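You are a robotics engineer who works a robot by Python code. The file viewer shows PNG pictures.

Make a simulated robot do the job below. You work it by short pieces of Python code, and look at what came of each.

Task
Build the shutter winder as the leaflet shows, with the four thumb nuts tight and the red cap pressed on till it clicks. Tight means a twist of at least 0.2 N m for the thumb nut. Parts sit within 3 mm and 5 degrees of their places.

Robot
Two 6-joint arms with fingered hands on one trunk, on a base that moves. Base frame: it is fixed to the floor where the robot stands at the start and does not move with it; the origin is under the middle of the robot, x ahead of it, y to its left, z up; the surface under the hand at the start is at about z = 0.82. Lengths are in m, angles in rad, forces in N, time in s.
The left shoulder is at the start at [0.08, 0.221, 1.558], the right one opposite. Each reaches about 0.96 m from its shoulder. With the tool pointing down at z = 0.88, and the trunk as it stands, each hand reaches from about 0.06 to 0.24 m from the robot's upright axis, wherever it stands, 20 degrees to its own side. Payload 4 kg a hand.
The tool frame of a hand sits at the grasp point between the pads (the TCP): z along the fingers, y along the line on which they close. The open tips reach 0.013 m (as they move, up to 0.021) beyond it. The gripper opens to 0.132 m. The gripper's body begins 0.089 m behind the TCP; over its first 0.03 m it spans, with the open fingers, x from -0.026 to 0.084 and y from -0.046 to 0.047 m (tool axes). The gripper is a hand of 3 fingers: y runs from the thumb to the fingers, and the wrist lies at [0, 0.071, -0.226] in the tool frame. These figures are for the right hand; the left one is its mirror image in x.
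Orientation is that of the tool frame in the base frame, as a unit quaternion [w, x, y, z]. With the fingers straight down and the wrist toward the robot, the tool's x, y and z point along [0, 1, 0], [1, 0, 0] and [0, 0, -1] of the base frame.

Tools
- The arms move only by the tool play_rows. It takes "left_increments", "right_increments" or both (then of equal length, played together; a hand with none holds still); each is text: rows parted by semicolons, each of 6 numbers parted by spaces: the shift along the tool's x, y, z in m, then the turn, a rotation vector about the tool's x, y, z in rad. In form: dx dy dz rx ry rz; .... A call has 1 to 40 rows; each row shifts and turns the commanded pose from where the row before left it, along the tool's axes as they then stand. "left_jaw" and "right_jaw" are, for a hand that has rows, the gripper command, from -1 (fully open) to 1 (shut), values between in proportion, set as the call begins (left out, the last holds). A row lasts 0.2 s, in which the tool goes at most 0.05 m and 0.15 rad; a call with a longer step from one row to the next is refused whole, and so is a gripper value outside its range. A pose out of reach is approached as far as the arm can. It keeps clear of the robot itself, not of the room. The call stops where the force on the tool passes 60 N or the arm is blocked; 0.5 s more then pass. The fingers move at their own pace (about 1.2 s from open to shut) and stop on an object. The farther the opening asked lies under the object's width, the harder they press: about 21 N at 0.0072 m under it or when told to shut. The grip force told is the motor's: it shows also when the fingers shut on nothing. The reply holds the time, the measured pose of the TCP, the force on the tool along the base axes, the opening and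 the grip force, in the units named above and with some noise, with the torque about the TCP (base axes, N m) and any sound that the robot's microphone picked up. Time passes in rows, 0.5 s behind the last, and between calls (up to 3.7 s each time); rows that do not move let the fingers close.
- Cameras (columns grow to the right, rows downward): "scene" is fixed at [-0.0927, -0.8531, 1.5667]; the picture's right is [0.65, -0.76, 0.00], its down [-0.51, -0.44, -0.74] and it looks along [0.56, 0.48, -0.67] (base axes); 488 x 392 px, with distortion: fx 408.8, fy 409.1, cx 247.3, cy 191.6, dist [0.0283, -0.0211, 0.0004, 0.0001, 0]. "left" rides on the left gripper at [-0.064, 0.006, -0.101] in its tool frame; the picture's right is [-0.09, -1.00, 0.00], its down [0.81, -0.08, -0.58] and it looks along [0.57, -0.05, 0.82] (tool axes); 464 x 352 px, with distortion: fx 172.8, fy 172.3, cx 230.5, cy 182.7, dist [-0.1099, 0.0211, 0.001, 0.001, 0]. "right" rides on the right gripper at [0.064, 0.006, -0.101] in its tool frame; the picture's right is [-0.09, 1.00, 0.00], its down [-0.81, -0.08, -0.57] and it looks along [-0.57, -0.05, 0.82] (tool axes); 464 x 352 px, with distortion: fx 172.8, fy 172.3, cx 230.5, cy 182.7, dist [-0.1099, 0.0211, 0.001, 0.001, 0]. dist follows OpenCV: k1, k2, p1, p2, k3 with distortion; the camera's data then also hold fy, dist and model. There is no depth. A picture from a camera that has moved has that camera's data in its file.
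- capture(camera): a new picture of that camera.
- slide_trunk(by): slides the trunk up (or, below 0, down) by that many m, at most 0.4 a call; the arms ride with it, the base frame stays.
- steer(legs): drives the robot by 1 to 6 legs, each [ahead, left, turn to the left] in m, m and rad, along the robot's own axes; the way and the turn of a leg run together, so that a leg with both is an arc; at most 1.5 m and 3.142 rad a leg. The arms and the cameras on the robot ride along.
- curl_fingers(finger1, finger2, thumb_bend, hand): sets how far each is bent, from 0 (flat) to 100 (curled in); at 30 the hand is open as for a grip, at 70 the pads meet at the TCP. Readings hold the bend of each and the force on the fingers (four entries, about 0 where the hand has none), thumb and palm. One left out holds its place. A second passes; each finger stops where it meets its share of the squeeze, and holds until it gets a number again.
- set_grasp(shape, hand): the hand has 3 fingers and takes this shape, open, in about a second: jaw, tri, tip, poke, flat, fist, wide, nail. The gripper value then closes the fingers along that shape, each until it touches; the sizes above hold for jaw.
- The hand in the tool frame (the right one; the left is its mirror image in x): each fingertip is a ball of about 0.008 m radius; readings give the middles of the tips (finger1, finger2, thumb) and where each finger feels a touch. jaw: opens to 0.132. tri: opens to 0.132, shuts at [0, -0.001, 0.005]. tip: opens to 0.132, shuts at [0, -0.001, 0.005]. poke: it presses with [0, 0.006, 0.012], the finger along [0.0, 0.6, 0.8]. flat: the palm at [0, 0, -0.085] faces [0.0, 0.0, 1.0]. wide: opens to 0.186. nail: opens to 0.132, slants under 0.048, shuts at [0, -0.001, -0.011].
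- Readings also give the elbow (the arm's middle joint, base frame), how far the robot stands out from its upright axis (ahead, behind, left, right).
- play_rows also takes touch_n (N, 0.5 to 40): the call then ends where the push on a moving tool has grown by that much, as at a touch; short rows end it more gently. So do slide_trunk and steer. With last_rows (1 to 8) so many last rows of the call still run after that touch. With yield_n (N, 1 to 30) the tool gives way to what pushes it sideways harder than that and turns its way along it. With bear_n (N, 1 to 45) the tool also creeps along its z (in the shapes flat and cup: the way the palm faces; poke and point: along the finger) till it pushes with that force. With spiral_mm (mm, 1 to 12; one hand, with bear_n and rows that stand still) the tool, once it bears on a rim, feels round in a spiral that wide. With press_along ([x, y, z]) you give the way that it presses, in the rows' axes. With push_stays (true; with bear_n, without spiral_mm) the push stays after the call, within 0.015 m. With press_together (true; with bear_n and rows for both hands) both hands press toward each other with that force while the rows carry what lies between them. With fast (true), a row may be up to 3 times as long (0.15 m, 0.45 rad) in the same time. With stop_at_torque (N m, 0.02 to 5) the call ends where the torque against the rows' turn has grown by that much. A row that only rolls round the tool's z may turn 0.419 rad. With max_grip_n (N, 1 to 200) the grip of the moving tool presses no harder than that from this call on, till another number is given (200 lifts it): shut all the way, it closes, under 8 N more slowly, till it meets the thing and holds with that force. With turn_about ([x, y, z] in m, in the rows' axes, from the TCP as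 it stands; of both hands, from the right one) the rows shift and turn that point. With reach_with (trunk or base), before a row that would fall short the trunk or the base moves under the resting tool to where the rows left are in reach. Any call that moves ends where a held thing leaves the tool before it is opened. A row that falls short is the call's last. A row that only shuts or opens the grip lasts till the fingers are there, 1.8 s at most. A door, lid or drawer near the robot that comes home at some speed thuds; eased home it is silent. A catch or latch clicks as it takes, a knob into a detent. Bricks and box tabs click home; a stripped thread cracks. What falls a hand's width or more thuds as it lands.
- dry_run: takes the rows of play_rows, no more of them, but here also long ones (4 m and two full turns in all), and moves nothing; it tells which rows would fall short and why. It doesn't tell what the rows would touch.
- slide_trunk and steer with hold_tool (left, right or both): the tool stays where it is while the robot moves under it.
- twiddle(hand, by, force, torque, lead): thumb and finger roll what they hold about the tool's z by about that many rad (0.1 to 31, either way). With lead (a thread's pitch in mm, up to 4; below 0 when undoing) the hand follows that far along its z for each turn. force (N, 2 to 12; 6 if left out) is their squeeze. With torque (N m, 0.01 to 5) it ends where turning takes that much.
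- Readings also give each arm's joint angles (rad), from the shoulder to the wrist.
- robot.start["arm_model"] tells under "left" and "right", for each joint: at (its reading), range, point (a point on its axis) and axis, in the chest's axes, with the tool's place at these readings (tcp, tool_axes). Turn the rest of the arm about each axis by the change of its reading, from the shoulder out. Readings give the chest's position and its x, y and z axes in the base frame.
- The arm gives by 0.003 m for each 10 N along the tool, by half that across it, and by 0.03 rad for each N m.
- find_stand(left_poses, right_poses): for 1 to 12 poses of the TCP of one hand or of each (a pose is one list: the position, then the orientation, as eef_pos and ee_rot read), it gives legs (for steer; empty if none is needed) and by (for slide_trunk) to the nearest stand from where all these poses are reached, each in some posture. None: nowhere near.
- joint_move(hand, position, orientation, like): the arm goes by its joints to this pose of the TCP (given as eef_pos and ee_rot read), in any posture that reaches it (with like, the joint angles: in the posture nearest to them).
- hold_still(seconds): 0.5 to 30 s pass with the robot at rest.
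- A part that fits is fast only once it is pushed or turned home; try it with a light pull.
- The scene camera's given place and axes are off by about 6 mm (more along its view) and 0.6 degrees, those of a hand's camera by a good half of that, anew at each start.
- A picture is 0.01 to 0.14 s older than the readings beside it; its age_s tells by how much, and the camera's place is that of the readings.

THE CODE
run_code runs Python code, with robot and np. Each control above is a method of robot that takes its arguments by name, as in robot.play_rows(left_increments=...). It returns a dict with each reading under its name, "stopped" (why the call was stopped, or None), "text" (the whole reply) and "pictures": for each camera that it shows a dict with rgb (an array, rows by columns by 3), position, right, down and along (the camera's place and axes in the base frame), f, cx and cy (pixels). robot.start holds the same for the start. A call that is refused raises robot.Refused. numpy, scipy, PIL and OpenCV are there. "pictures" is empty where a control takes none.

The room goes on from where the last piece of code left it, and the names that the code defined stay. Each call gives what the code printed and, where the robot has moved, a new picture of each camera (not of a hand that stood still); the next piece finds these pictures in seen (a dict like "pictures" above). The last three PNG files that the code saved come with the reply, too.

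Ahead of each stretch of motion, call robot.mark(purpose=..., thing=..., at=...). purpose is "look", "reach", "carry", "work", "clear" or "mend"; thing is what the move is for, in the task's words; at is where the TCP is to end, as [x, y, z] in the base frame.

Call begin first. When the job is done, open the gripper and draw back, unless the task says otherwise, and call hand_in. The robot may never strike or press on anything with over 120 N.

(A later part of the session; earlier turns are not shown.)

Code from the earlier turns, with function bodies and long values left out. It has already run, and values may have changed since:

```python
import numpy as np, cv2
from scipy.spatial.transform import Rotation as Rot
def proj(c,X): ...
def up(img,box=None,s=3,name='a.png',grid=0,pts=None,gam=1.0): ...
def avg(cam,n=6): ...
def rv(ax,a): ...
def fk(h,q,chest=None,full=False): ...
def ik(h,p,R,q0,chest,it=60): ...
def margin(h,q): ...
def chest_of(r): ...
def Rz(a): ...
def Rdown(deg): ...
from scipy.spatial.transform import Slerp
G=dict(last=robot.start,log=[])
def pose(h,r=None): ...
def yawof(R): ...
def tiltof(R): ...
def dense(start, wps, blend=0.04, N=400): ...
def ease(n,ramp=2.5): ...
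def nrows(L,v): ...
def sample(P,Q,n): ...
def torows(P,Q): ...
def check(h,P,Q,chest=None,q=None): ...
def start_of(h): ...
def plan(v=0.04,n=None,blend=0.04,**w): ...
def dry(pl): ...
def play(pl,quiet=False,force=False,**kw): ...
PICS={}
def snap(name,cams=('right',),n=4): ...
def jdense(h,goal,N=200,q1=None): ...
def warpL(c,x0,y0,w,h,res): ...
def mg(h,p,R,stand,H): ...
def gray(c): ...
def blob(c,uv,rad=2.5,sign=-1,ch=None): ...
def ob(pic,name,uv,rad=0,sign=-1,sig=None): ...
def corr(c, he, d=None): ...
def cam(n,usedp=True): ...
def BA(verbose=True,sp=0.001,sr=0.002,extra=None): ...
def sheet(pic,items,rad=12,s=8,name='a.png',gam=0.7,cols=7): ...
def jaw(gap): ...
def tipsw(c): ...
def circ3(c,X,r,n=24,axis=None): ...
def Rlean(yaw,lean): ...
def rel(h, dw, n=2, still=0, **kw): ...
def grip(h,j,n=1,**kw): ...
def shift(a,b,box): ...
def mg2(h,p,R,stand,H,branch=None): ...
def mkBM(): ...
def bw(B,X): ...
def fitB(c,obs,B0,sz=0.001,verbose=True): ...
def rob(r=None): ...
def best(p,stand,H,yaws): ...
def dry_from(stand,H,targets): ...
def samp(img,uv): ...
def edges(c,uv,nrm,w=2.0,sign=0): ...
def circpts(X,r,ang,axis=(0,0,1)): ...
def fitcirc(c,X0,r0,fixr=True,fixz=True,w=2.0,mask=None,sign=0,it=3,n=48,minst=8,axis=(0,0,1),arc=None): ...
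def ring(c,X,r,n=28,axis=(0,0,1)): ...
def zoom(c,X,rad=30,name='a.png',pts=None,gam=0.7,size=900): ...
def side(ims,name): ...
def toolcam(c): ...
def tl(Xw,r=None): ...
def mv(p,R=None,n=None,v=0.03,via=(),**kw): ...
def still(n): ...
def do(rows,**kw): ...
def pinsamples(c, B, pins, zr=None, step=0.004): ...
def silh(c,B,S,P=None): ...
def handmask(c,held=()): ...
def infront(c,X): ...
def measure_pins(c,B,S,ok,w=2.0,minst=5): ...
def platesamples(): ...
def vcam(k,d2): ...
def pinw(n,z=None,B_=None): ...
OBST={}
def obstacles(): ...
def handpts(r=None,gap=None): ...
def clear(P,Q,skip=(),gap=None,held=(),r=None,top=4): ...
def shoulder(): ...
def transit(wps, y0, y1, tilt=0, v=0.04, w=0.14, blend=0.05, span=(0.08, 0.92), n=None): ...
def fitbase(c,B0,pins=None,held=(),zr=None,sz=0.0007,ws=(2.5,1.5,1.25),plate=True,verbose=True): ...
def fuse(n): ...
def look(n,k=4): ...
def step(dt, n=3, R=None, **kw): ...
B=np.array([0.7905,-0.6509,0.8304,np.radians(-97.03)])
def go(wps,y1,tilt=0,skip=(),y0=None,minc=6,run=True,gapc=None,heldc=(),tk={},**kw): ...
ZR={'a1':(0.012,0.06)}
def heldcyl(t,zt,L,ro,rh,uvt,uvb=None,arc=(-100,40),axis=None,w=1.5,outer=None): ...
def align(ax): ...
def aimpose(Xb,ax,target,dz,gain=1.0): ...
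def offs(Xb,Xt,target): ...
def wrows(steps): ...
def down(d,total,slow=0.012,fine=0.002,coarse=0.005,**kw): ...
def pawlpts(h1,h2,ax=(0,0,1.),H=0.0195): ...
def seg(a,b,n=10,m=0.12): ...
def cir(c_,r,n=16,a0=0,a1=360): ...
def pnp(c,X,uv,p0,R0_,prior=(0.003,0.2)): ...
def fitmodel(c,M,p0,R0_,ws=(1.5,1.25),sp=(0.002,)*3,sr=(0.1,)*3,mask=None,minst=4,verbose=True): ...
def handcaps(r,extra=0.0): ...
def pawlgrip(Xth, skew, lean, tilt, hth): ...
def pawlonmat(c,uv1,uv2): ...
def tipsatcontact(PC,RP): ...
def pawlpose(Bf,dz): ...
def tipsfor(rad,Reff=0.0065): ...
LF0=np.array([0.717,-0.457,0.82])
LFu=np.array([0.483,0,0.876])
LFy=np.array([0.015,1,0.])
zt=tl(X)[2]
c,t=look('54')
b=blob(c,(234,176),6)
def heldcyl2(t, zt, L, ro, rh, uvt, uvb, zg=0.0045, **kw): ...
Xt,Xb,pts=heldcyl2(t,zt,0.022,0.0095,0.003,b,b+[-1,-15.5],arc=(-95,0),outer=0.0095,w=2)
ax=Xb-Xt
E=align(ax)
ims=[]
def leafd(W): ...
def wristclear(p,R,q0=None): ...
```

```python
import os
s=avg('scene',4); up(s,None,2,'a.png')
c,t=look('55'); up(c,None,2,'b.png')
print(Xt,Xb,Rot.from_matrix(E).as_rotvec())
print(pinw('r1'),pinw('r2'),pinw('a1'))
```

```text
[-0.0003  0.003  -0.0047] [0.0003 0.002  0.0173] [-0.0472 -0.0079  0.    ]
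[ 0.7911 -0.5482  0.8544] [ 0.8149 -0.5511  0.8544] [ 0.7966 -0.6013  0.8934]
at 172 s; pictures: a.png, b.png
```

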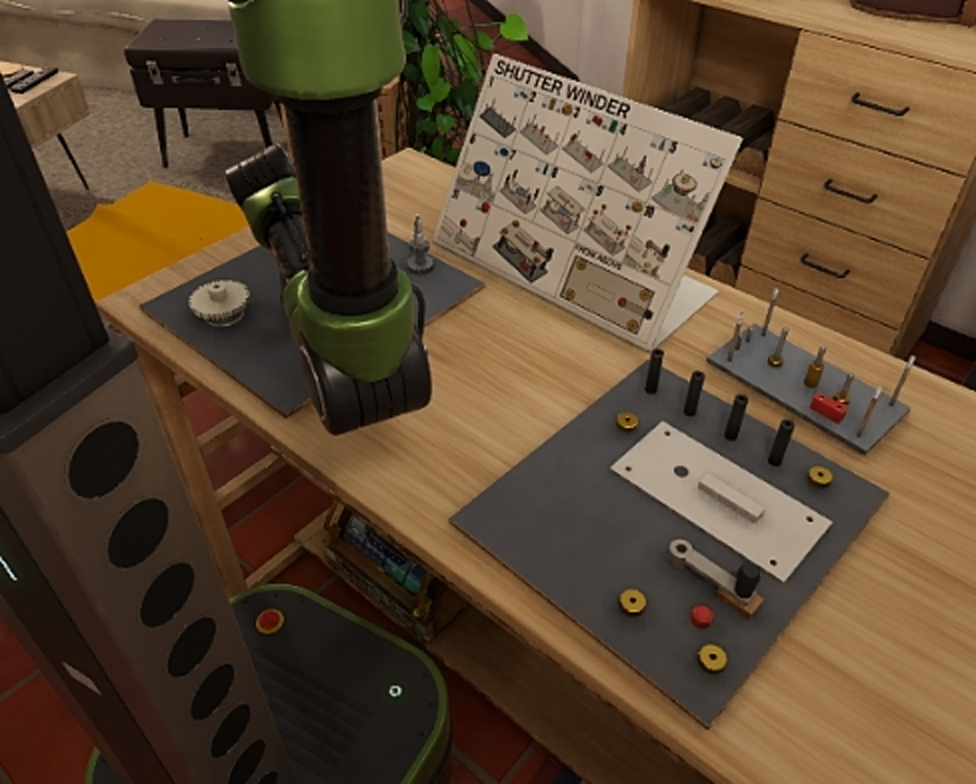

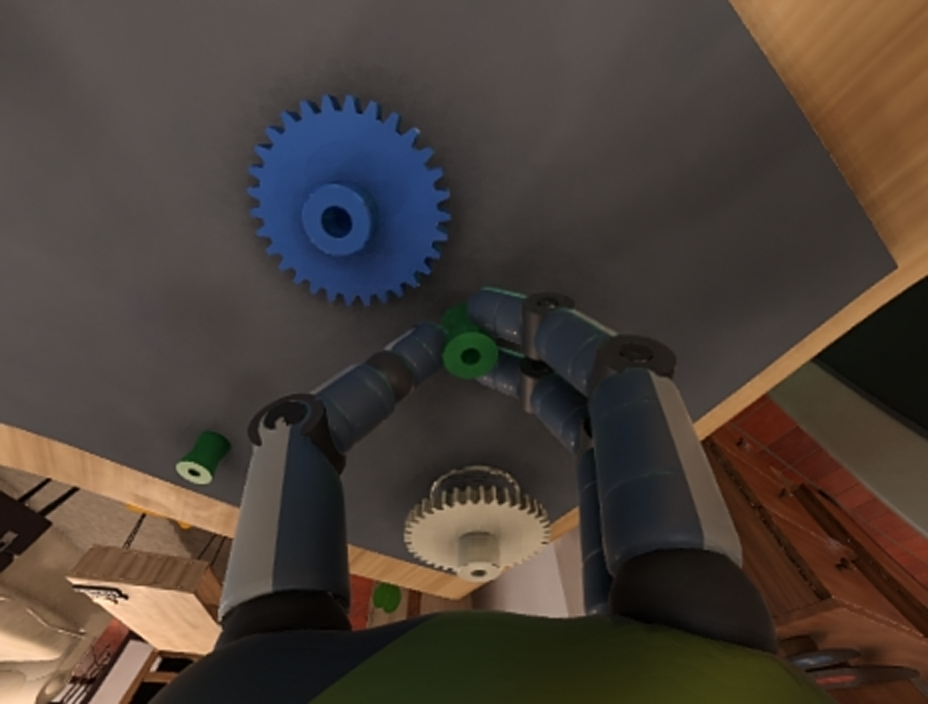

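```python
for y in (66,70,74):
  for ex in (0,2,3,4):
    R=Rdown(y)@E@rv((1,0,0),-np.radians(ex))
    for dz in (0.008,-0.012):
        p=pinw('r1')+[0,0,dz]-R@Xb
        print(y,ex,dz,np.round(p,4),wristclear(p,R),clear([p],[R],skip=('r1',),top=4), clear([p],[R],skip=('r1',),top=2,gap=0.021))
```

```text
66 0 0.008 [ 0.7901 -0.5508  0.8796] {'m': np.float64(0.29), 'cyl': 14, 'low': 32, 'fore': 10, 'palm': 56} [('leaflet', 12.2), ('s1', 13.6), ('r2', 14.5), ('a1', 15.2)] [('leaflet', 12.2), ('a1', 14.1)]
66 0 -0.012 [ 0.7901 -0.5508  0.8596] {'m': np.float64(0.35), 'cyl': 7, 'low': 26, 'fore': 4, 'palm': 54} [('r2', 0.1), ('leaflet', 4.5), ('a1', 10.4), ('s1', 13.6)] [('r2', 3.3), ('leaflet', 4.5)]
66 2 0.008 [ 0.7898 -0.5513  0.8795] {'m': np.float64(0.3), 'cyl': 22, 'low': 40, 'fore': 19, 'palm': 60} [('s1', 13.6), ('a1', 14.5), ('r2', 14.8), ('leaflet', 20.0)] [('a1', 13.6), ('s1', 14.5)]
66 2 -0.012 [ 0.7898 -0.5513  0.8595] {'m': np.float64(0.35), 'cyl': 15, 'low': 34, 'fore': 13, 'palm': 58} [('r2', 0.1), ('a1', 10.5), ('leaflet', 12.7), ('s1', 13.6)] [('r2', 3.1), ('a1', 11.5)]
66 3 0.008 [ 0.7897 -0.5516  0.8794] {'m': np.float64(0.3), 'cyl': 26, 'low': 44, 'fore': 23, 'palm': 63} [('s1', 13.6), ('a1', 14.2), ('r2', 14.9), ('leaflet', 24.0)] [('a1', 13.4), ('s1', 14.6)]
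66 3 -0.012 [ 0.7897 -0.5516  0.8594] {'m': np.float64(0.36), 'cyl': 19, 'low': 38, 'fore': 18, 'palm': 61} [('r2', 0.1), ('a1', 10.6), ('s1', 13.6), ('leaflet', 16.8)] [('r2', 3.0), ('a1', 11.6)]
66 4 0.008 [ 0.7896 -0.5519  0.8794] {'m': np.float64(0.31), 'cyl': 31, 'low': 48, 'fore': 28, 'palm': 65} [('s1', 13.6), ('a1', 14.0), ('r2', 15.0), ('leaflet', 28.0)] [('a1', 13.3), ('s1', 14.6)]
66 4 -0.012 [ 0.7896 -0.5519  0.8594] {'m': np.float64(0.36), 'cyl': 24, 'low': 42, 'fore': 22, 'palm': 63} [('r2', 0.2), ('a1', 10.7), ('s1', 13.6), ('table', 19.6)] [('r2', 2.9), ('a1', 11.9)]
70 0 0.008 [ 0.7903 -0.5509  0.8796] {'m': np.float64(0.33), 'cyl': 16, 'low': 34, 'fore': 10, 'palm': 56} [('a1', 12.9), ('s1', 13.7), ('leaflet', 14.2), ('r2', 14.8)] [('a1', 11.5), ('leaflet', 14.2)]
70 0 -0.012 [ 0.7903 -0.5509  0.8596] {'m': np.float64(0.38), 'cyl': 8, 'low': 27, 'fore': 3, 'palm': 54} [('r2', 0.7), ('leaflet', 6.2), ('a1', 7.1), ('s1', 13.7)] [('r2', 4.7), ('leaflet', 6.2)]
70 2 0.008 [ 0.7901 -0.5514  0.8795] {'m': np.float64(0.33), 'cyl': 23, 'low': 41, 'fore': 19, 'palm': 61} [('a1', 12.0), ('s1', 13.3), ('r2', 15.0), ('leaflet', 21.6)] [('a1', 10.9), ('s1', 16.0)]
70 2 -0.012 [ 0.7901 -0.5514  0.8595] {'m': np.float64(0.39), 'cyl': 16, 'low': 34, 'fore': 13, 'palm': 59} [('r2', 0.7), ('a1', 7.0), ('s1', 13.3), ('leaflet', 14.0)] [('r2', 4.4), ('a1', 7.8)]
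70 3 0.008 [ 0.79   -0.5517  0.8794] {'m': np.float64(0.34), 'cyl': 27, 'low': 45, 'fore': 23, 'palm': 63} [('a1', 11.6), ('s1', 13.2), ('r2', 15.1), ('leaflet', 25.4)] [('a1', 10.6), ('s1', 16.0)]
70 3 -0.012 [ 0.79   -0.5517  0.8594] {'m': np.float64(0.39), 'cyl': 21, 'low': 38, 'fore': 18, 'palm': 61} [('r2', 0.6), ('a1', 7.1), ('s1', 13.2), ('leaflet', 17.9)] [('r2', 4.3), ('a1', 8.0)]
70 4 0.008 [ 0.7899 -0.552   0.8794] {'m': np.float64(0.34), 'cyl': 32, 'low': 49, 'fore': 28, 'palm': 65} [('a1', 11.3), ('s1', 13.0), ('r2', 15.2), ('s2', 28.8)] [('a1', 10.4), ('s1', 16.1)]
70 4 -0.012 [ 0.7899 -0.552   0.8594] {'m': np.float64(0.39), 'cyl': 25, 'low': 42, 'fore': 22, 'palm': 63} [('r2', 0.6), ('a1', 7.2), ('s1', 13.0), ('table', 19.6)] [('r2', 4.2), ('a1', 8.2)]
74 0 0.008 [ 0.7905 -0.5509  0.8796] {'m': np.float64(0.36), 'cyl': 18, 'low': 35, 'fore': 10, 'palm': 56} [('a1', 10.7), ('s1', 12.7), ('r2', 15.1), ('leaflet', 16.5)] [('a1', 9.0), ('leaflet', 16.5)]
74 0 -0.012 [ 0.7905 -0.5509  0.8596] {'m': np.float64(0.41), 'cyl': 10, 'low': 28, 'fore': 3, 'palm': 54} [('r2', 1.4), ('a1', 3.8), ('leaflet', 8.3), ('s1', 12.7)] [('a1', 4.3), ('r2', 6.1)]
74 2 0.008 [ 0.7903 -0.5515  0.8795] {'m': np.float64(0.37), 'cyl': 25, 'low': 42, 'fore': 19, 'palm': 61} [('a1', 9.6), ('s1', 12.4), ('r2', 15.2), ('leaflet', 23.4)] [('a1', 8.2), ('s1', 17.4)]
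74 2 -0.012 [ 0.7903 -0.5515  0.8595] {'m': np.float64(0.42), 'cyl': 17, 'low': 35, 'fore': 13, 'palm': 59} [('r2', 1.3), ('a1', 3.6), ('s1', 12.4), ('leaflet', 15.6)] [('a1', 4.2), ('r2', 5.8)]
74 3 0.008 [ 0.7902 -0.5518  0.8794] {'m': np.float64(0.37), 'cyl': 29, 'low': 46, 'fore': 24, 'palm': 63} [('a1', 9.2), ('s1', 12.2), ('r2', 15.3), ('leaflet', 27.0)] [('a1', 7.9), ('s1', 17.4)]
74 3 -0.012 [ 0.7902 -0.5518  0.8594] {'m': np.float64(0.42), 'cyl': 21, 'low': 39, 'fore': 18, 'palm': 61} [('r2', 1.3), ('a1', 3.6), ('s1', 12.2), ('leaflet', 19.4)] [('a1', 4.3), ('r2', 5.7)]
74 4 0.008 [ 0.7901 -0.5521  0.8794] {'m': np.float64(0.37), 'cyl': 33, 'low': 49, 'fore': 28, 'palm': 65} [('a1', 8.7), ('s1', 12.0), ('r2', 15.4), ('s2', 29.3)] [('a1', 7.6), ('s1', 17.5)]
74 4 -0.012 [ 0.7901 -0.5521  0.8594] {'m': np.float64(0.42), 'cyl': 26, 'low': 43, 'fore': 22, 'palm': 64} [('r2', 1.2), ('a1', 3.6), ('s1', 12.0), ('table', 19.6)] [('a1', 4.5), ('r2', 5.5)]
at 172 s; pictures: none, as the robot has not moved
```

```python
E1=E@rv((1,0,0),-np.radians(2.5)); R=Rdown(69)@E1
p=pinw('r1')+[0,0,0.008]-R@Xb; p0=pose('right')[0]
wps=[(np.r_[p0[:2],0.95],0.04),(np.array([0.66,-0.47,0.98]),0.1),(np.r_[p[0],p[1]-0.003,0.965],0.022),p]
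pl=go(wps,69,skip=('r1',),run=False,heldc=[(Xb-[0,0,0.006],0.012)],tk=dict(span=(0.08,0.75),E=E1))
for P_,Q_ in list(zip(*pl['right']))[::2]:
    print(np.round(P_,3),round(yawof(Q_)),wristclear(P_,Q_))
```

```text
clear [('table', 4.4), ('blue', 10.6), ('a1', 12.5), ('s1', 12.9), ('r2', 13.8)]
  check right rows 29 minmargin 0.00 endmargin 0.33 maxerr 0.0344 maxdq 0.17 q [ 0.39  0.51  0.    1.07 -0.6  -1.68 -1.43]
[ 0.455 -0.047  0.855] -142 {'m': np.float64(0.39), 'cyl': 355, 'low': 288, 'fore': 328, 'palm': 263}
[ 0.455 -0.047  0.886] -142 {'m': np.float64(0.36), 'cyl': 370, 'low': 303, 'fore': 350, 'palm': 278}
[ 0.465 -0.067  0.949] -148 {'m': np.float64(0.37), 'cyl': 396, 'low': 325, 'fore': 384, 'palm': 299}
[ 0.486 -0.111  0.955] -164 {'m': np.float64(0.43), 'cyl': 388, 'low': 308, 'fore': 365, 'palm': 282}
[ 0.508 -0.156  0.958] -180 {'m': np.float64(0.4), 'cyl': 374, 'low': 289, 'fore': 339, 'palm': 263}
[ 0.529 -0.2    0.961] 165 {'m': np.float64(0.36), 'cyl': 358, 'low': 270, 'fore': 307, 'palm': 244}
[ 0.551 -0.245  0.964] 149 {'m': np.float64(0.28), 'cyl': 338, 'low': 251, 'fore': 274, 'palm': 226}
[ 0.573 -0.29   0.967] 134 {'m': np.float64(0.2), 'cyl': 307, 'low': 232, 'fore': 242, 'palm': 208}
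[ 0.594 -0.334  0.97 ] 118 {'m': np.float64(0.13), 'cyl': 273, 'low': 214, 'fore': 213, 'palm': 191}
[ 0.616 -0.379  0.974] 102 {'m': np.float64(0.05), 'cyl': 239, 'low': 196, 'fore': 190, 'palm': 174}
[ 0.639 -0.423  0.976] 87 {'m': np.float64(0.0), 'cyl': 205, 'low': 179, 'fore': 172, 'palm': 157}
[ 0.672 -0.468  0.977] 71 {'m': np.float64(0.0), 'cyl': 164, 'low': 152, 'fore': 148, 'palm': 132}
[ 0.732 -0.517  0.972] 69 {'m': np.float64(0.01), 'cyl': 112, 'low': 111, 'fore': 112, 'palm': 95}
[ 0.79  -0.554  0.949] 69 {'m': np.float64(0.16), 'cyl': 71, 'low': 76, 'fore': 78, 'palm': 77}
[ 0.79  -0.552  0.887] 69 {'m': np.float64(0.31), 'cyl': 29, 'low': 46, 'fore': 25, 'palm': 63}
at 172 s; pictures: none, as the robot has not moved
```

```python
wps=[(np.r_[p0[:2],0.925],0.04),(np.array([0.68,-0.47,0.945]),0.1),(np.r_[p[0],p[1]-0.003,0.95],0.018),p]
for sp in [(0.08,0.85),(0.08,0.9),(0.1,0.93)]:
    pl=go(wps,69,skip=('r1',),run=False,heldc=[(Xb-[0,0,0.006],0.012)],tk=dict(span=sp,E=E1))
for P_,Q_ in list(zip(*pl['right']))[16:]:
    print(np.round(P_,3),round(yawof(Q_)),wristclear(P_,Q_))
```

```text
clear [('table', 4.4), ('blue', 10.6), ('a1', 12.5), ('s1', 12.7), ('r2', 13.8)]
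  check right rows 27 minmargin 0.06 endmargin 0.33 maxerr 0.0000 maxdq 0.16 q [ 0.39  0.51  0.    1.07 -0.6  -1.68 -1.43]
  clear [('table', 4.4), ('blue', 10.6), ('a1', 12.5), ('s1', 12.7), ('r2', 13.8)]
  check right rows 26 minmargin 0.11 endmargin 0.33 maxerr 0.0000 maxdq 0.17 q [ 0.39  0.51  0.    1.07 -0.6  -1.68 -1.43]
  clear [('table', 4.4), ('blue', 10.6), ('a1', 12.5), ('s1', 12.7), ('r2', 13.8)]
  check right rows 26 minmargin 0.15 endmargin 0.33 maxerr 0.0000 maxdq 0.18 q [ 0.39  0.51  0.    1.07 -0.6  -1.68 -1.43]
[ 0.643 -0.4    0.942] 122 {'m': np.float64(0.35), 'cyl': 217, 'low': 157, 'fore': 143, 'palm': 133}
[ 0.657 -0.425  0.943] 114 {'m': np.float64(0.32), 'cyl': 197, 'low': 145, 'fore': 131, 'palm': 122}
[ 0.672 -0.448  0.944] 106 {'m': np.float64(0.28), 'cyl': 176, 'low': 132, 'fore': 120, 'palm': 109}
[ 0.69  -0.47   0.945] 99 {'m': np.float64(0.24), 'cyl': 154, 'low': 118, 'fore': 110, 'palm': 97}
[ 0.709 -0.49   0.946] 91 {'m': np.float64(0.21), 'cyl': 130, 'low': 106, 'fore': 100, 'palm': 87}
[ 0.731 -0.509  0.947] 83 {'m': np.float64(0.17), 'cyl': 106, 'low': 96, 'fore': 88, 'palm': 79}
[ 0.755 -0.527  0.948] 76 {'m': np.float64(0.15), 'cyl': 83, 'low': 87, 'fore': 81, 'palm': 74}
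[ 0.785 -0.55   0.947] 70 {'m': np.float64(0.16), 'cyl': 70, 'low': 75, 'fore': 75, 'palm': 75}
[ 0.79  -0.553  0.91 ] 69 {'m': np.float64(0.25), 'cyl': 44, 'low': 55, 'fore': 43, 'palm': 68}
[ 0.79  -0.552  0.887] 69 {'m': np.float64(0.31), 'cyl': 29, 'low': 46, 'fore': 25, 'palm': 63}
[ 0.79  -0.552  0.879] 69 {'m': np.float64(0.33), 'cyl': 25, 'low': 43, 'fore': 21, 'palm': 62}
at 172 s; pictures: none, as the robot has not moved
```

```python
src='''
def transit(wps,y0,y1,tilt=0,v=0.04,w=0.14,blend=0.05,span=(0.08,0.92),n=None,E=None,ke=0.22,ks=0.5,v0=0.007):
    # positions through wps, yaw from y0 to y1 (degrees, unwrapped), fingers tipped outward while the wrist passes its limit
    p0,R0_=start_of('right'); N=300
    P,_,L=dense((p0,np.eye(3)),[(w_[0],np.eye(3))+tuple(w_[1:]) if np.ndim(w_[0]) else (w_,np.eye(3)) for w_ in wps],blend,N)
    u=np.linspace(0,1,N); t=np.clip((u-span[0])/(span[1]-span[0]),0,1); k=np.minimum(1,np.minimum(t,1-t)/0.12+1e-9); t=np.cumsum(k*(t>0)*(t<1)); t=t/t[-1]
    sh=shoulder(); d0=Rot.from_matrix(R0_@Rdown(y0).T).as_rotvec(); Q=[]
    for p,tt in zip(P,t):
        y=y0+(y1-y0)*tt; az=np.arctan2(p[1]-sh[1],p[0]-sh[0]); rl=(y-np.degrees(az)+180)%360-180
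        ta=np.radians(tilt)*np.cos(np.radians(min(abs(rl)/150,1)*90))**2*min(1,min(tt,1-tt)/0.1)
        Q.append(rv((np.sin(az),-np.cos(az),0),ta)@Rot.from_rotvec(d0*(1-tt)).as_matrix()@Rdown(y)@(np.eye(3) if E is None else Rot.from_rotvec(Rot.from_matrix(E).as_rotvec()*tt).as_matrix()))
    Q=np.array(Q); ds=np.linalg.norm(np.diff(P,axis=0),axis=1); sa=np.cumsum(ds); vv=np.minimum(v,np.minimum(v0+ke*(sa[-1]-sa),2*v0+ks*sa))
    c=np.maximum(ds/vv,(Rot.from_matrix(Q[:-1]).inv()*Rot.from_matrix(Q[1:])).magnitude()/w)
    s=np.r_[0,np.cumsum(c)]; n=n or int(np.ceil(s[-1]+1.5)); 
    if n>40: raise Exception('too many rows %d'%n)
    x=np.interp(ease(n,1.5)*s[-1],s,np.arange(N))
    return {'right':(np.stack([np.interp(x,np.arange(N),P[:,k]) for k in range(3)],-1),Slerp(np.arange(N),Rot.from_matrix(Q))(np.clip(x,0,N-1)).as_matrix())}
'''
open('lib10.py','w').write(src); exec(src)
wps=[(np.r_[p0[:2],0.925],0.04),(np.array([0.68,-0.47,0.945]),0.1),(np.r_[p[0],p[1]-0.002,0.952],0.016),p]
kw=dict(skip=('r1',),heldc=[(Xb-[0,0,0.006],0.012)],tk=dict(span=(0.08,0.91),E=E1))
pl=go(wps,69,run=False,**kw)
print(np.round(pl['right'][0][-10:],3))
robot.mark(purpose='carry',thing='green roller',at=[float(x) for x in p-[0,0,0.02]])
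r=go(wps,69,**kw)
c,t=look('56'); held=[(Xt,Xb,0.013)]
Bf,pts=fitbase(c,B,held=held,zr=ZR)
up(c,None,2,'a.png',pts=pts)
zoom(t,(Xt+Xb)/2,45,'b.png',pts=np.vstack([ring(t,Xt,0.003),ring(t,Xb,0.0095),ring(t,Xt,0.0095)]),gam=0.6)
```

```text
clear [('table', 4.4), ('blue', 10.6), ('a1', 12.5), ('s1', 13.0), ('r2', 13.8)]
  check right rows 30 minmargin 0.12 endmargin 0.33 maxerr 0.0000 maxdq 0.13 q [ 0.39  0.51  0.    1.07 -0.6  -1.68 -1.43]
[[ 0.726 -0.505  0.948]
 [ 0.751 -0.524  0.949]
 [ 0.773 -0.541  0.951]
 [ 0.789 -0.552  0.944]
 [ 0.79  -0.553  0.926]
 [ 0.79  -0.552  0.911]
 [ 0.79  -0.552  0.899]
 [ 0.79  -0.552  0.89 ]
 [ 0.79  -0.552  0.882]
 [ 0.79  -0.552  0.879]]
  clear [('table', 4.4), ('blue', 10.6), ('a1', 12.5), ('s1', 13.0), ('r2', 13.8)]
  check right rows 30 minmargin 0.12 endmargin 0.33 maxerr 0.0000 maxdq 0.13 q [ 0.39  0.51  0.    1.07 -0.6  -1.68 -1.43]
t 178.5 stopped: None
  right [ 0.7886 -0.553   0.8805] yaw 69.0 z [ 0.0408  0.0778 -0.9961] F [-0.3, -0.7, -0.3] T [0.03, 0.01, 0.02] gap 0.0089 grip 15.0 ff [10.4, 11.0, 0.0, 0.0, 14.6, 0.0]
  > right joints allow a turn about the tool's z of: [0.698, -1.396]
  err right [-1.3614 -1.4512  1.0267] mm [-0.2334 -0.0522 -0.0164] deg
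  base [ 0.7903 -0.651   0.8304] -96.96 d [-0.2 -0.1  0. ] sd [0.06 0.06 0.7 ] n 177 med 0.46
at 179 s; pictures: scene, right, a.png, b.png
```

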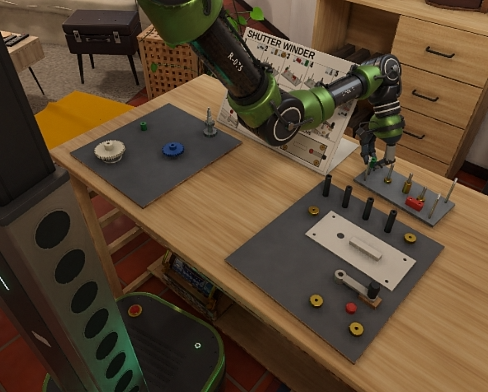

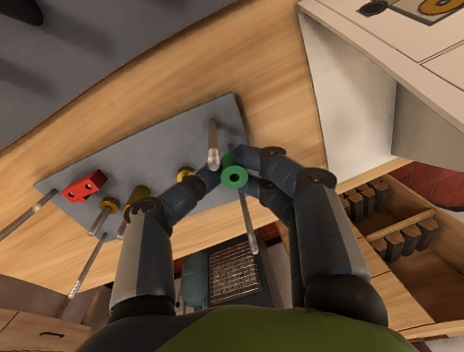

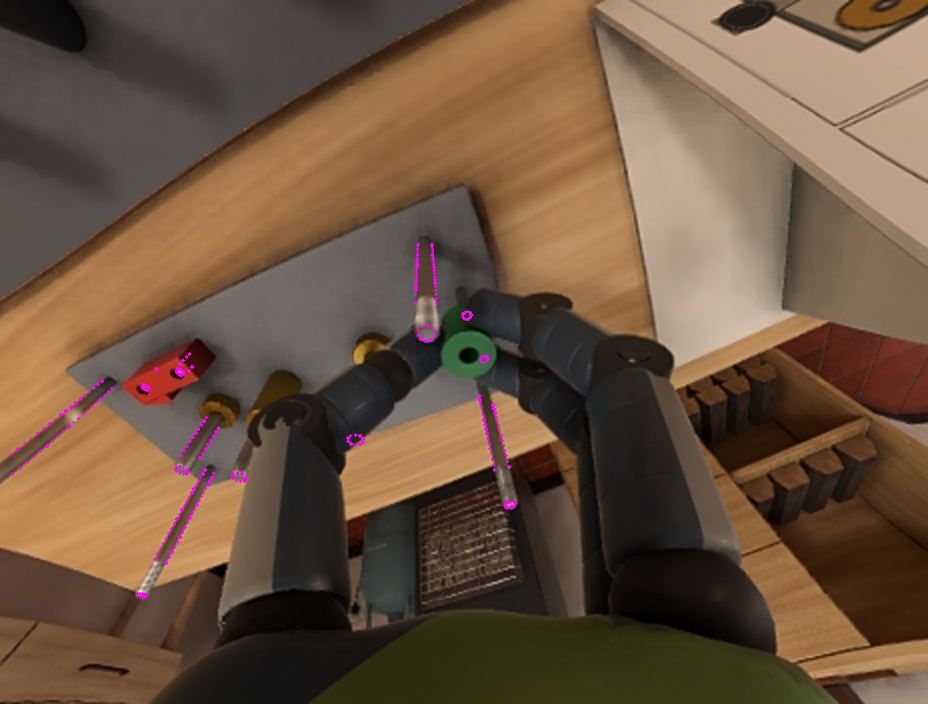

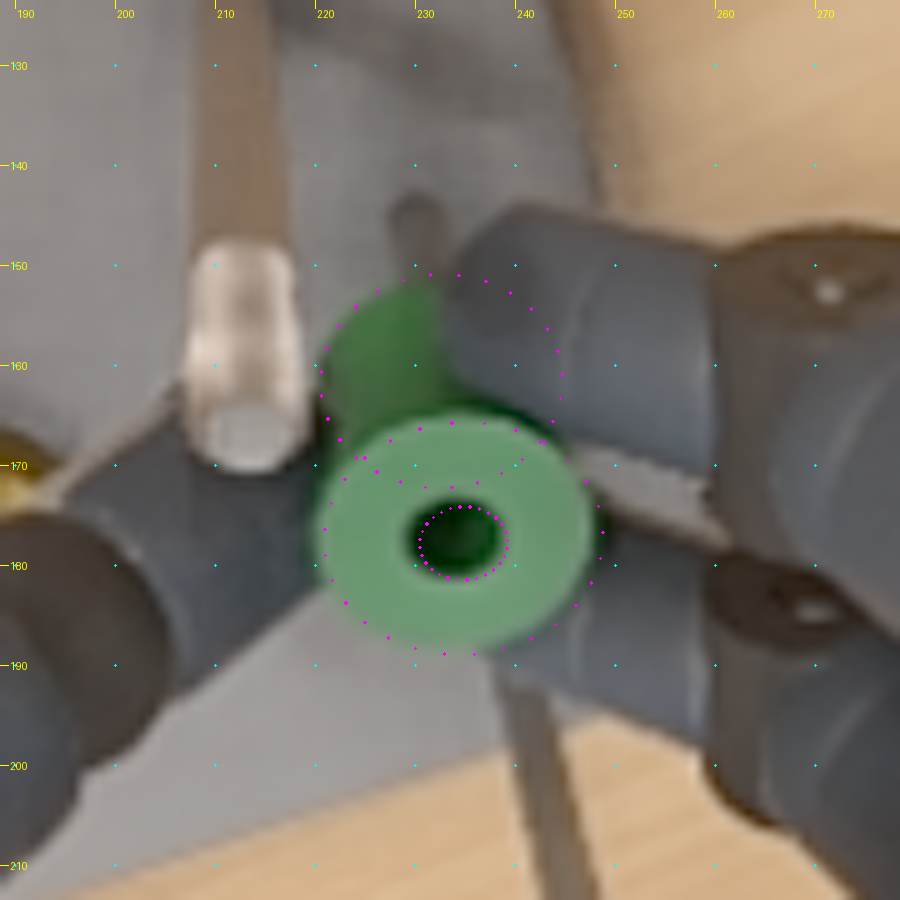

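```python
Xt2,Xb2,pts=heldcyl2(t,-0.0047,0.022,0.0097,0.0033,(233.8,177.3),(232.5,161),arc=(-95,0),outer=0.0097)
d=offs(Xb2,Xt2,pinw('r1',B_=Bf))
print(proj(c,pinw('r1',0,Bf)))
S=[('r1',sd,z) for z in np.arange(0,0.024,0.002) for sd in (-1,1)]
zoom(t,(Xt+Xb)/2-[0,0,-0.01],35,'b.png',pts=np.vstack([pts,ring(c,pinw('r1',0,Bf),0.0025,12),proj(c,silh(c,Bf,S))]),gam=0.6)
```

```text
top [ 0.3  2.5 -5. ] 0.46 bottom [-0.4  1.4 17. ] 0.13 30 lean [-1.7 -2.9]
  target - foot mm [ 0.5  1.7 -9.4] lean deg [2.9 1.1]
[230.2065 145.9344]
at 179 s; pictures: b.png
```

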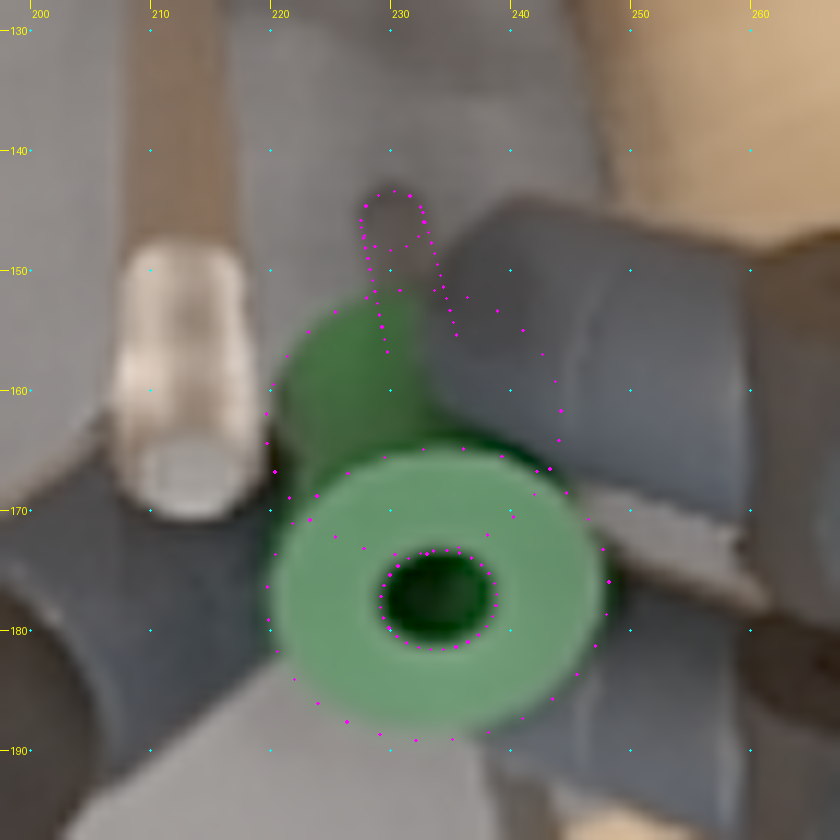

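```python
Xt,Xb=Xt2,Xb2
r=rel('right',d+[0,0,0.003],n=2)
c,t=look('57'); held=[(Xt,Xb,0.013)]
Bf,pts=fitbase(c,B,held=held,zr=ZR)
Xt,Xb,pts=heldcyl2(t,-0.005,0.022,0.0097,0.0033,(233.8,177.3),(232.5,161),arc=(-95,0),outer=0.0097)
d=offs(Xb,Xt,pinw('r1',B_=Bf))
zoom(t,(Xt+Xb)/2-[0,0,-0.01],35,'b.png',pts=np.vstack([pts,ring(c,pinw('r1',0,Bf),0.0025,12),proj(c,silh(c,Bf,S))]),gam=0.6)
```

```text
t 179.4 stopped: None
  right [ 0.7891 -0.5506  0.8733] yaw 69.0 z [ 0.0408  0.0778 -0.9961] F [0.8, -0.4, 0.0] T [-0.03, -0.02, 0.0] gap 0.0089 grip 15.0 ff [10.3, 11.1, 0.0, 0.0, 14.6, 0.0]
  > right joints allow a turn about the tool's z of: [0.873, -1.396]
  base [ 0.791  -0.6512  0.8304] -96.96 d [ 0.5 -0.3  0. ] sd [0.06 0.06 0.7 ] n 181 med 0.51
  top [ 0.3  2.5 -4.8] 0.41 bottom [-0.4  1.7 17.2] 0.12 29 lean [-1.7 -2.2]
  target - foot mm [-0.2 -0.4 -2.7] lean deg [3.2 1.8]
at 179 s; pictures: scene, right, b.png
```

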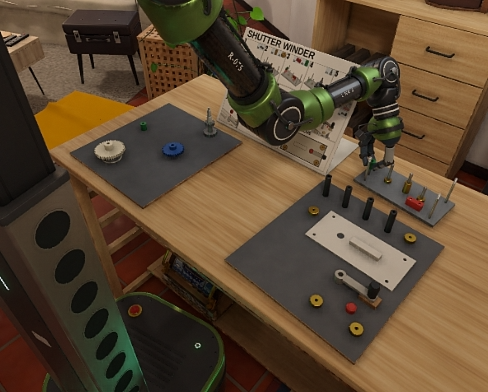

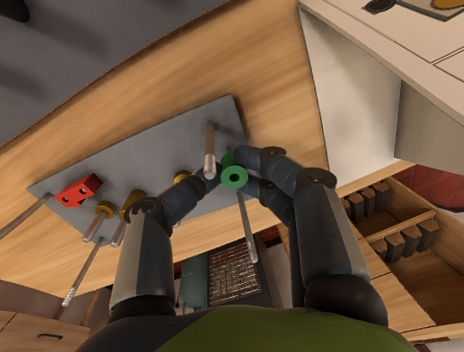

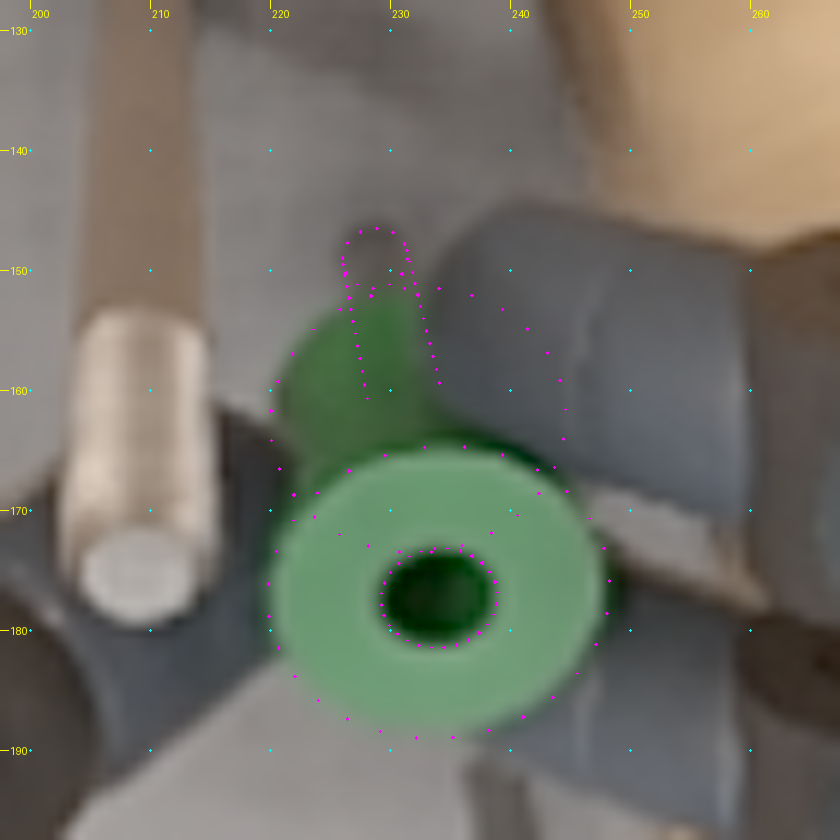

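```python
r=down(d*[0.5,0.5,1],0.015,slow=0.008,fine=0.002,coarse=0.0035,touch_n=4)
c,t=look('58')
Bf,pts=fitbase(c,B,held=held,zr=ZR)
Xt2,Xb2,pts=heldcyl2(t,-0.005,0.022,0.0097,0.0033,(233.8,177.3),(232.5,161),arc=(-95,0),outer=0.0097)
d=offs(Xb2,Xt2,pinw('r1',B_=Bf))
zoom(t,(Xt+Xb)/2-[0,0,-0.01],45,'b.png',pts=np.vstack([pts]),gam=0.6)
```

```text
t 181.4 stopped: None
  right [ 0.7894 -0.5518  0.8588] yaw 69.0 z [ 0.0408  0.0778 -0.9961] F [0.3, -0.3, 0.2] T [0.0, -0.05, -0.04] gap 0.0089 grip 14.7 ff [10.4, 11.3, 0.0, 0.0, 14.4, 0.1]
  > right joints allow a turn about the tool's z of: [4.538, -1.396]
  went down mm 15.3 of 15.0
  base [ 0.7907 -0.6512  0.8304] -96.96 d [ 0.2 -0.3  0. ] sd [0.05 0.06 0.7 ] n 161 med 0.46
  top [ 0.4  2.3 -4.9] 0.35 bottom [-0.5  1.6 17.1] 0.1 27 lean [-2.2 -2. ]
  target - foot mm [-0.1 -0.1 12. ] lean deg [3.7 1.8]
at 181 s; pictures: scene, right, b.png
```

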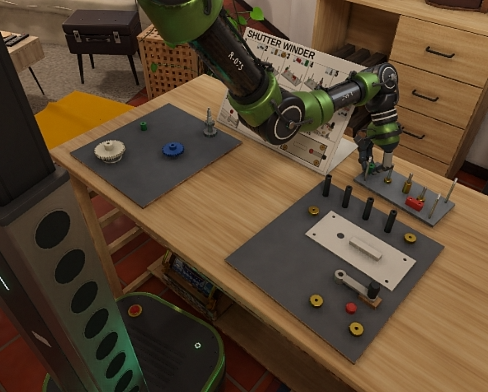

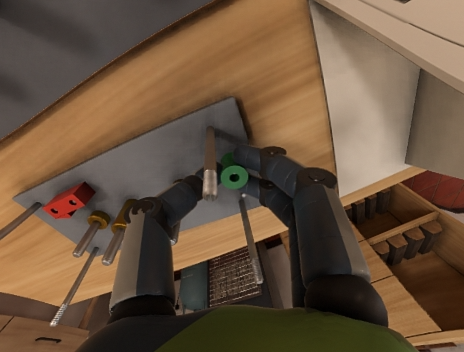

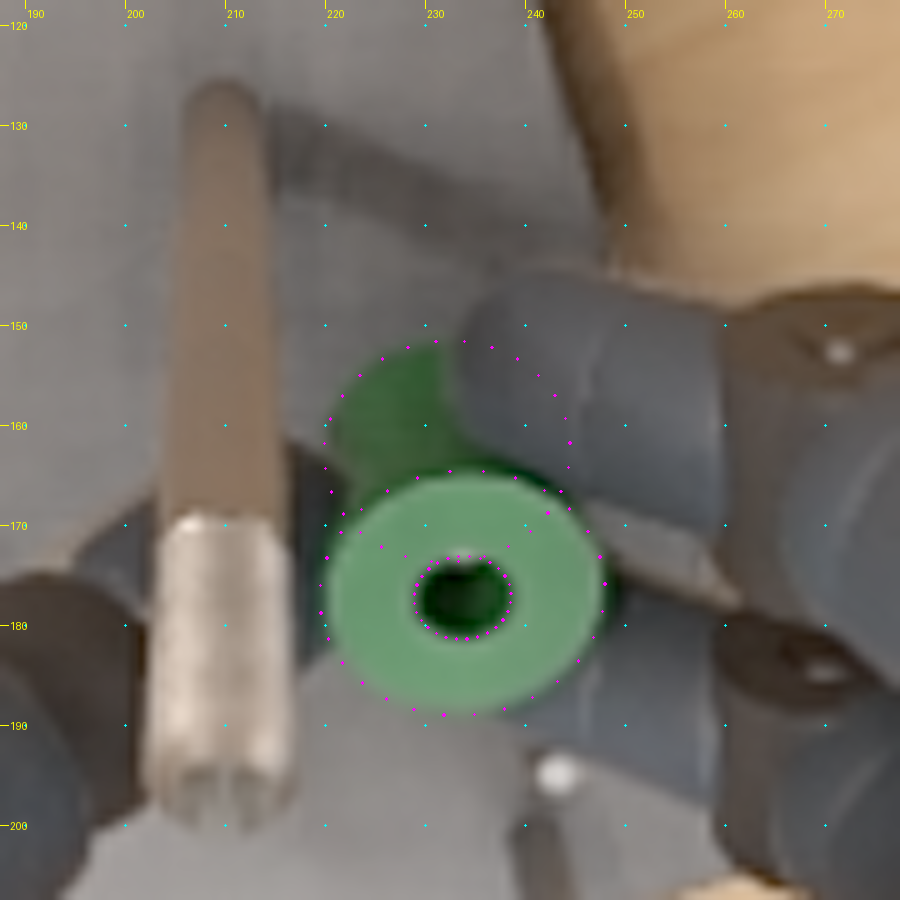

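```python
robot.mark(purpose='clear',thing='green roller',at=[float(x) for x in pose('right')[0]+[0,0,0.08]])
r=grip('right',jaw(0.022),2)
c,t=look('59')
Bf,pts=fitbase(c,B,held=held,zr=ZR)
zoom(t,(Xt+Xb)/2-[0,0,-0.01],45,'b.png',pts=np.vstack([ring(c,pinw('r1',0.022,Bf),0.0097),ring(c,pinw('r1',0.024,Bf),0.0025,10)]),gam=0.6)
```

```text
t 182.6 stopped: None
  right [ 0.7895 -0.5519  0.8586] yaw 69.0 z [ 0.0408  0.0778 -0.9961] F [0.6, -0.5, -0.4] T [-0.01, 0.0, 0.01] gap 0.0236 grip 0.0 ff [0.0, 0.0, 0.0, 0.0, 0.1, 0.0]
  > right joints allow a turn about the tool's z of: [4.538, -1.396]
  base [ 0.7906 -0.6511  0.8304] -96.93 d [ 0.1 -0.2  0. ] sd [0.06 0.06 0.7 ] n 162 med 0.51
at 183 s; pictures: scene, right, b.png
```

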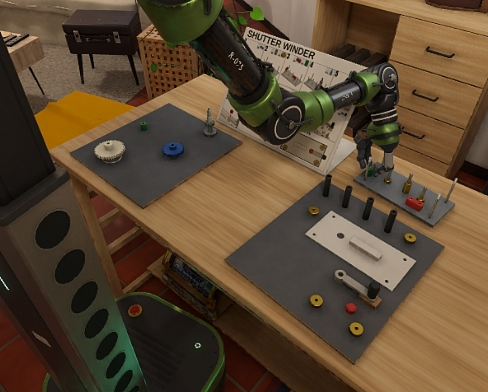

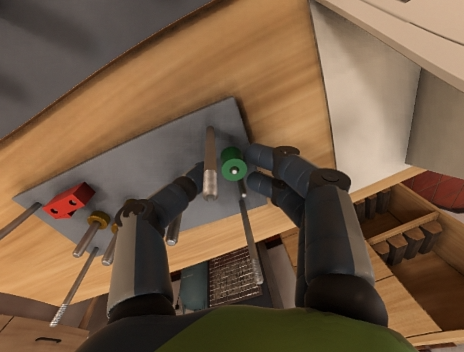

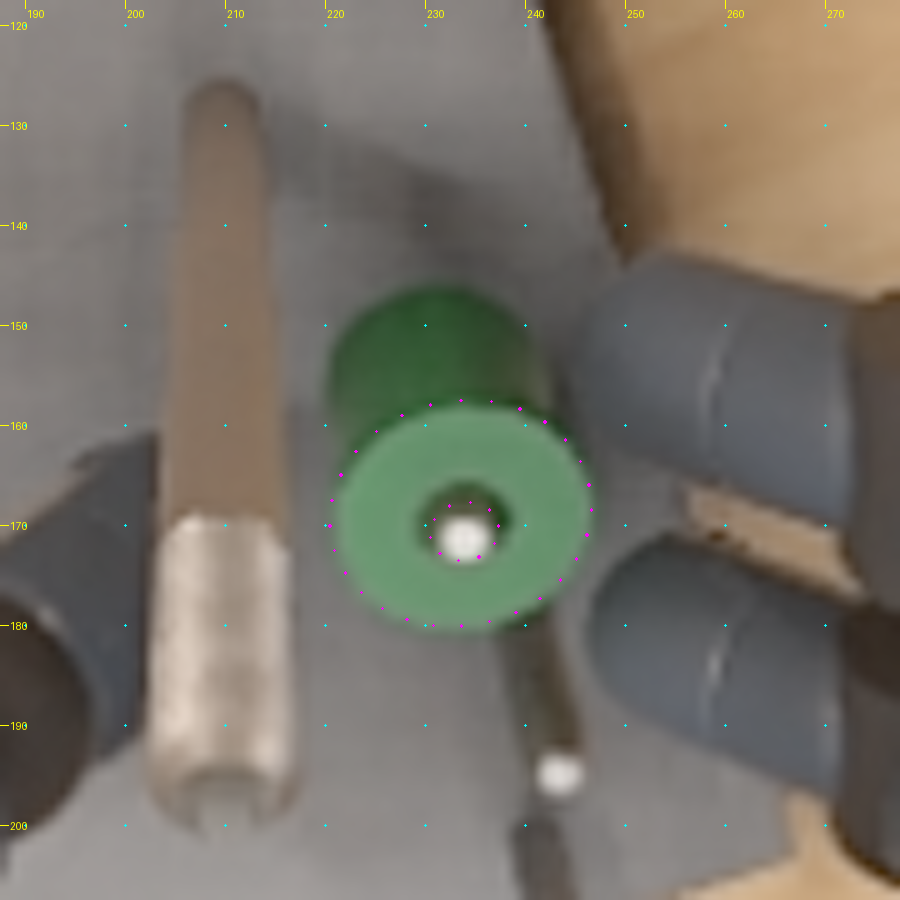

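```python
w_=pinw('r1'); OBST['ro1']=(w_[0],w_[1],0.0097,0.83,0.8525)
r_=G['log'][-2]
for y in (92,96,100,104):
  for ex in (2.5,):
    R=Rdown(y)@E@rv((1,0,0),-np.radians(ex))
    for dz in (0.008,-0.010):
        p=pinw('r2')+[0,0,dz]-R@Xb
        print(y,ex,dz,np.round(p,4),wristclear(p,R),clear([p],[R],skip=('r2','r1'),top=4,r=r_), clear([p],[R],skip=('r2','r1'),top=2,gap=0.021))
g2=np.array([0.5325,0.0968,0.848])
print(best(g2,rob(),1.448,[160,170,180,190,200,210,220]))
```

```text
92 2.5 0.008 [ 0.8145 -0.5544  0.8793] {'m': np.float64(0.55), 'cyl': 22, 'low': 38, 'fore': 20, 'palm': 62} [('a1', 8.6), ('s2', 12.6), ('ro1', 15.1), ('leaflet', 20.0)] [('a1', 7.6), ('ro1', 16.6)]
92 2.5 -0.01 [ 0.8145 -0.5544  0.8613] {'m': np.float64(0.6), 'cyl': 16, 'low': 33, 'fore': 14, 'palm': 63} [('ro1', -2.5), ('a1', 2.9), ('s2', 12.6), ('leaflet', 13.4)] [('ro1', 0.6), ('a1', 3.6)]
96 2.5 0.008 [ 0.8147 -0.5544  0.8793] {'m': np.float64(0.59), 'cyl': 25, 'low': 40, 'fore': 21, 'palm': 62} [('a1', 11.1), ('s2', 13.5), ('ro1', 15.0), ('leaflet', 22.4)] [('a1', 10.3), ('s2', 16.1)]
96 2.5 -0.01 [ 0.8147 -0.5544  0.8613] {'m': np.float64(0.63), 'cyl': 18, 'low': 34, 'fore': 16, 'palm': 63} [('ro1', -2.8), ('a1', 6.4), ('s2', 13.5), ('leaflet', 15.8)] [('ro1', -0.3), ('a1', 7.2)]
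100 2.5 0.008 [ 0.8149 -0.5544  0.8793] {'m': np.float64(0.62), 'cyl': 27, 'low': 41, 'fore': 23, 'palm': 62} [('a1', 13.7), ('s2', 13.9), ('ro1', 15.0), ('leaflet', 24.6)] [('a1', 13.0), ('s2', 14.7)]
100 2.5 -0.01 [ 0.8149 -0.5544  0.8613] {'m': np.float64(0.67), 'cyl': 21, 'low': 36, 'fore': 17, 'palm': 63} [('ro1', -3.0), ('a1', 9.9), ('s2', 13.9), ('leaflet', 18.3)] [('ro1', -1.2), ('a1', 10.8)]
104 2.5 0.008 [ 0.8152 -0.5544  0.8793] {'m': np.float64(0.65), 'cyl': 30, 'low': 43, 'fore': 25, 'palm': 62} [('s2', 12.8), ('ro1', 15.0), ('a1', 16.3), ('leaflet', 26.8)] [('s2', 13.2), ('a1', 15.8)]
104 2.5 -0.01 [ 0.8152 -0.5544  0.8613] {'m': np.float64(0.7), 'cyl': 23, 'low': 38, 'fore': 19, 'palm': 63} [('ro1', -3.0), ('s2', 12.8), ('a1', 13.3), ('leaflet', 20.7)] [('ro1', -1.8), ('s2', 13.2)]
[0.53, 0.62, 0.72, 0.81, 0.81, 0.61, 0.39]
at 183 s; pictures: none, as the robot has not moved
```

```python
E2=rv((1,0,0),-np.radians(4)); R=Rdown(190)@E2; p0=pose('right')[0]
p=g2+[0,0,0.022]-R@[0,0.001,0]
wps=[(np.r_[p0[:2],0.945],0.018),(np.array([0.66,-0.46,0.945]),0.1),(np.r_[p[0]+0.005,p[1]-0.03,0.935],0.04),p]
kw=dict(skip=('r1','r2','ro1','g2'),tk=dict(span=(0.1,0.85),E=E2,v=0.045))
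pl=go(wps,190,run=False,gapc=0.03,**kw)
robot.mark(purpose='reach',thing='green roller',at=[float(x) for x in g2])
r=go(wps,190,gapc=0.03,right_jaw=jaw(0.03),**kw)
c,t=look('60')
X,rr,inf=fitcirc(c,g2,0.0097,w=4); print(X,rr,inf['rms'],tl(X)*1000)
X2,rr,inf=fitcirc(c,X,0.0097,fixz=False); print(X2,rr,inf['rms'])
zoom(c,X,45,'b.png',pts=ring(c,X,0.0097),gam=0.6)
```

```text
clear [('a1', 10.3), ('leaflet', 15.0), ('s1', 16.7), ('table', 16.9), ('w1', 18.0)]
  check right rows 29 minmargin 0.12 endmargin 0.74 maxerr 0.0000 maxdq 0.19 q [-0.95  0.44  0.    1.17 -0.53 -1.26 -2.09]
  clear [('a1', 10.3), ('leaflet', 15.0), ('s1', 16.7), ('table', 16.9), ('w1', 18.0)]
  check right rows 29 minmargin 0.12 endmargin 0.74 maxerr 0.0000 maxdq 0.19 q [-0.95  0.44  0.    1.17 -0.53 -1.26 -2.09]
t 188.8 stopped: None
  right [0.5344 0.0974 0.8711] yaw -169.9 z [-0.0684 -0.0131 -0.9976] F [0.6, 0.0, 0.8] T [0.04, -0.01, 0.01] gap 0.0309 grip 0.0 ff [0.0, 0.1, 0.1, 0.0, 0.1, 0.0]
  > right joints allow a turn about the tool's z of: [1.396, -0.698]
  err right [0.9176 0.4268 1.1698] mm [-0.0528 -0.0183  0.0678] deg
[0.5326 0.0964 0.848 ] 0.0097 0.23 [ 0.3463  0.3466 23.4741]
[0.5323 0.0977 0.8454] 0.0097 0.07
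at 189 s; pictures: scene, right, b.png
```

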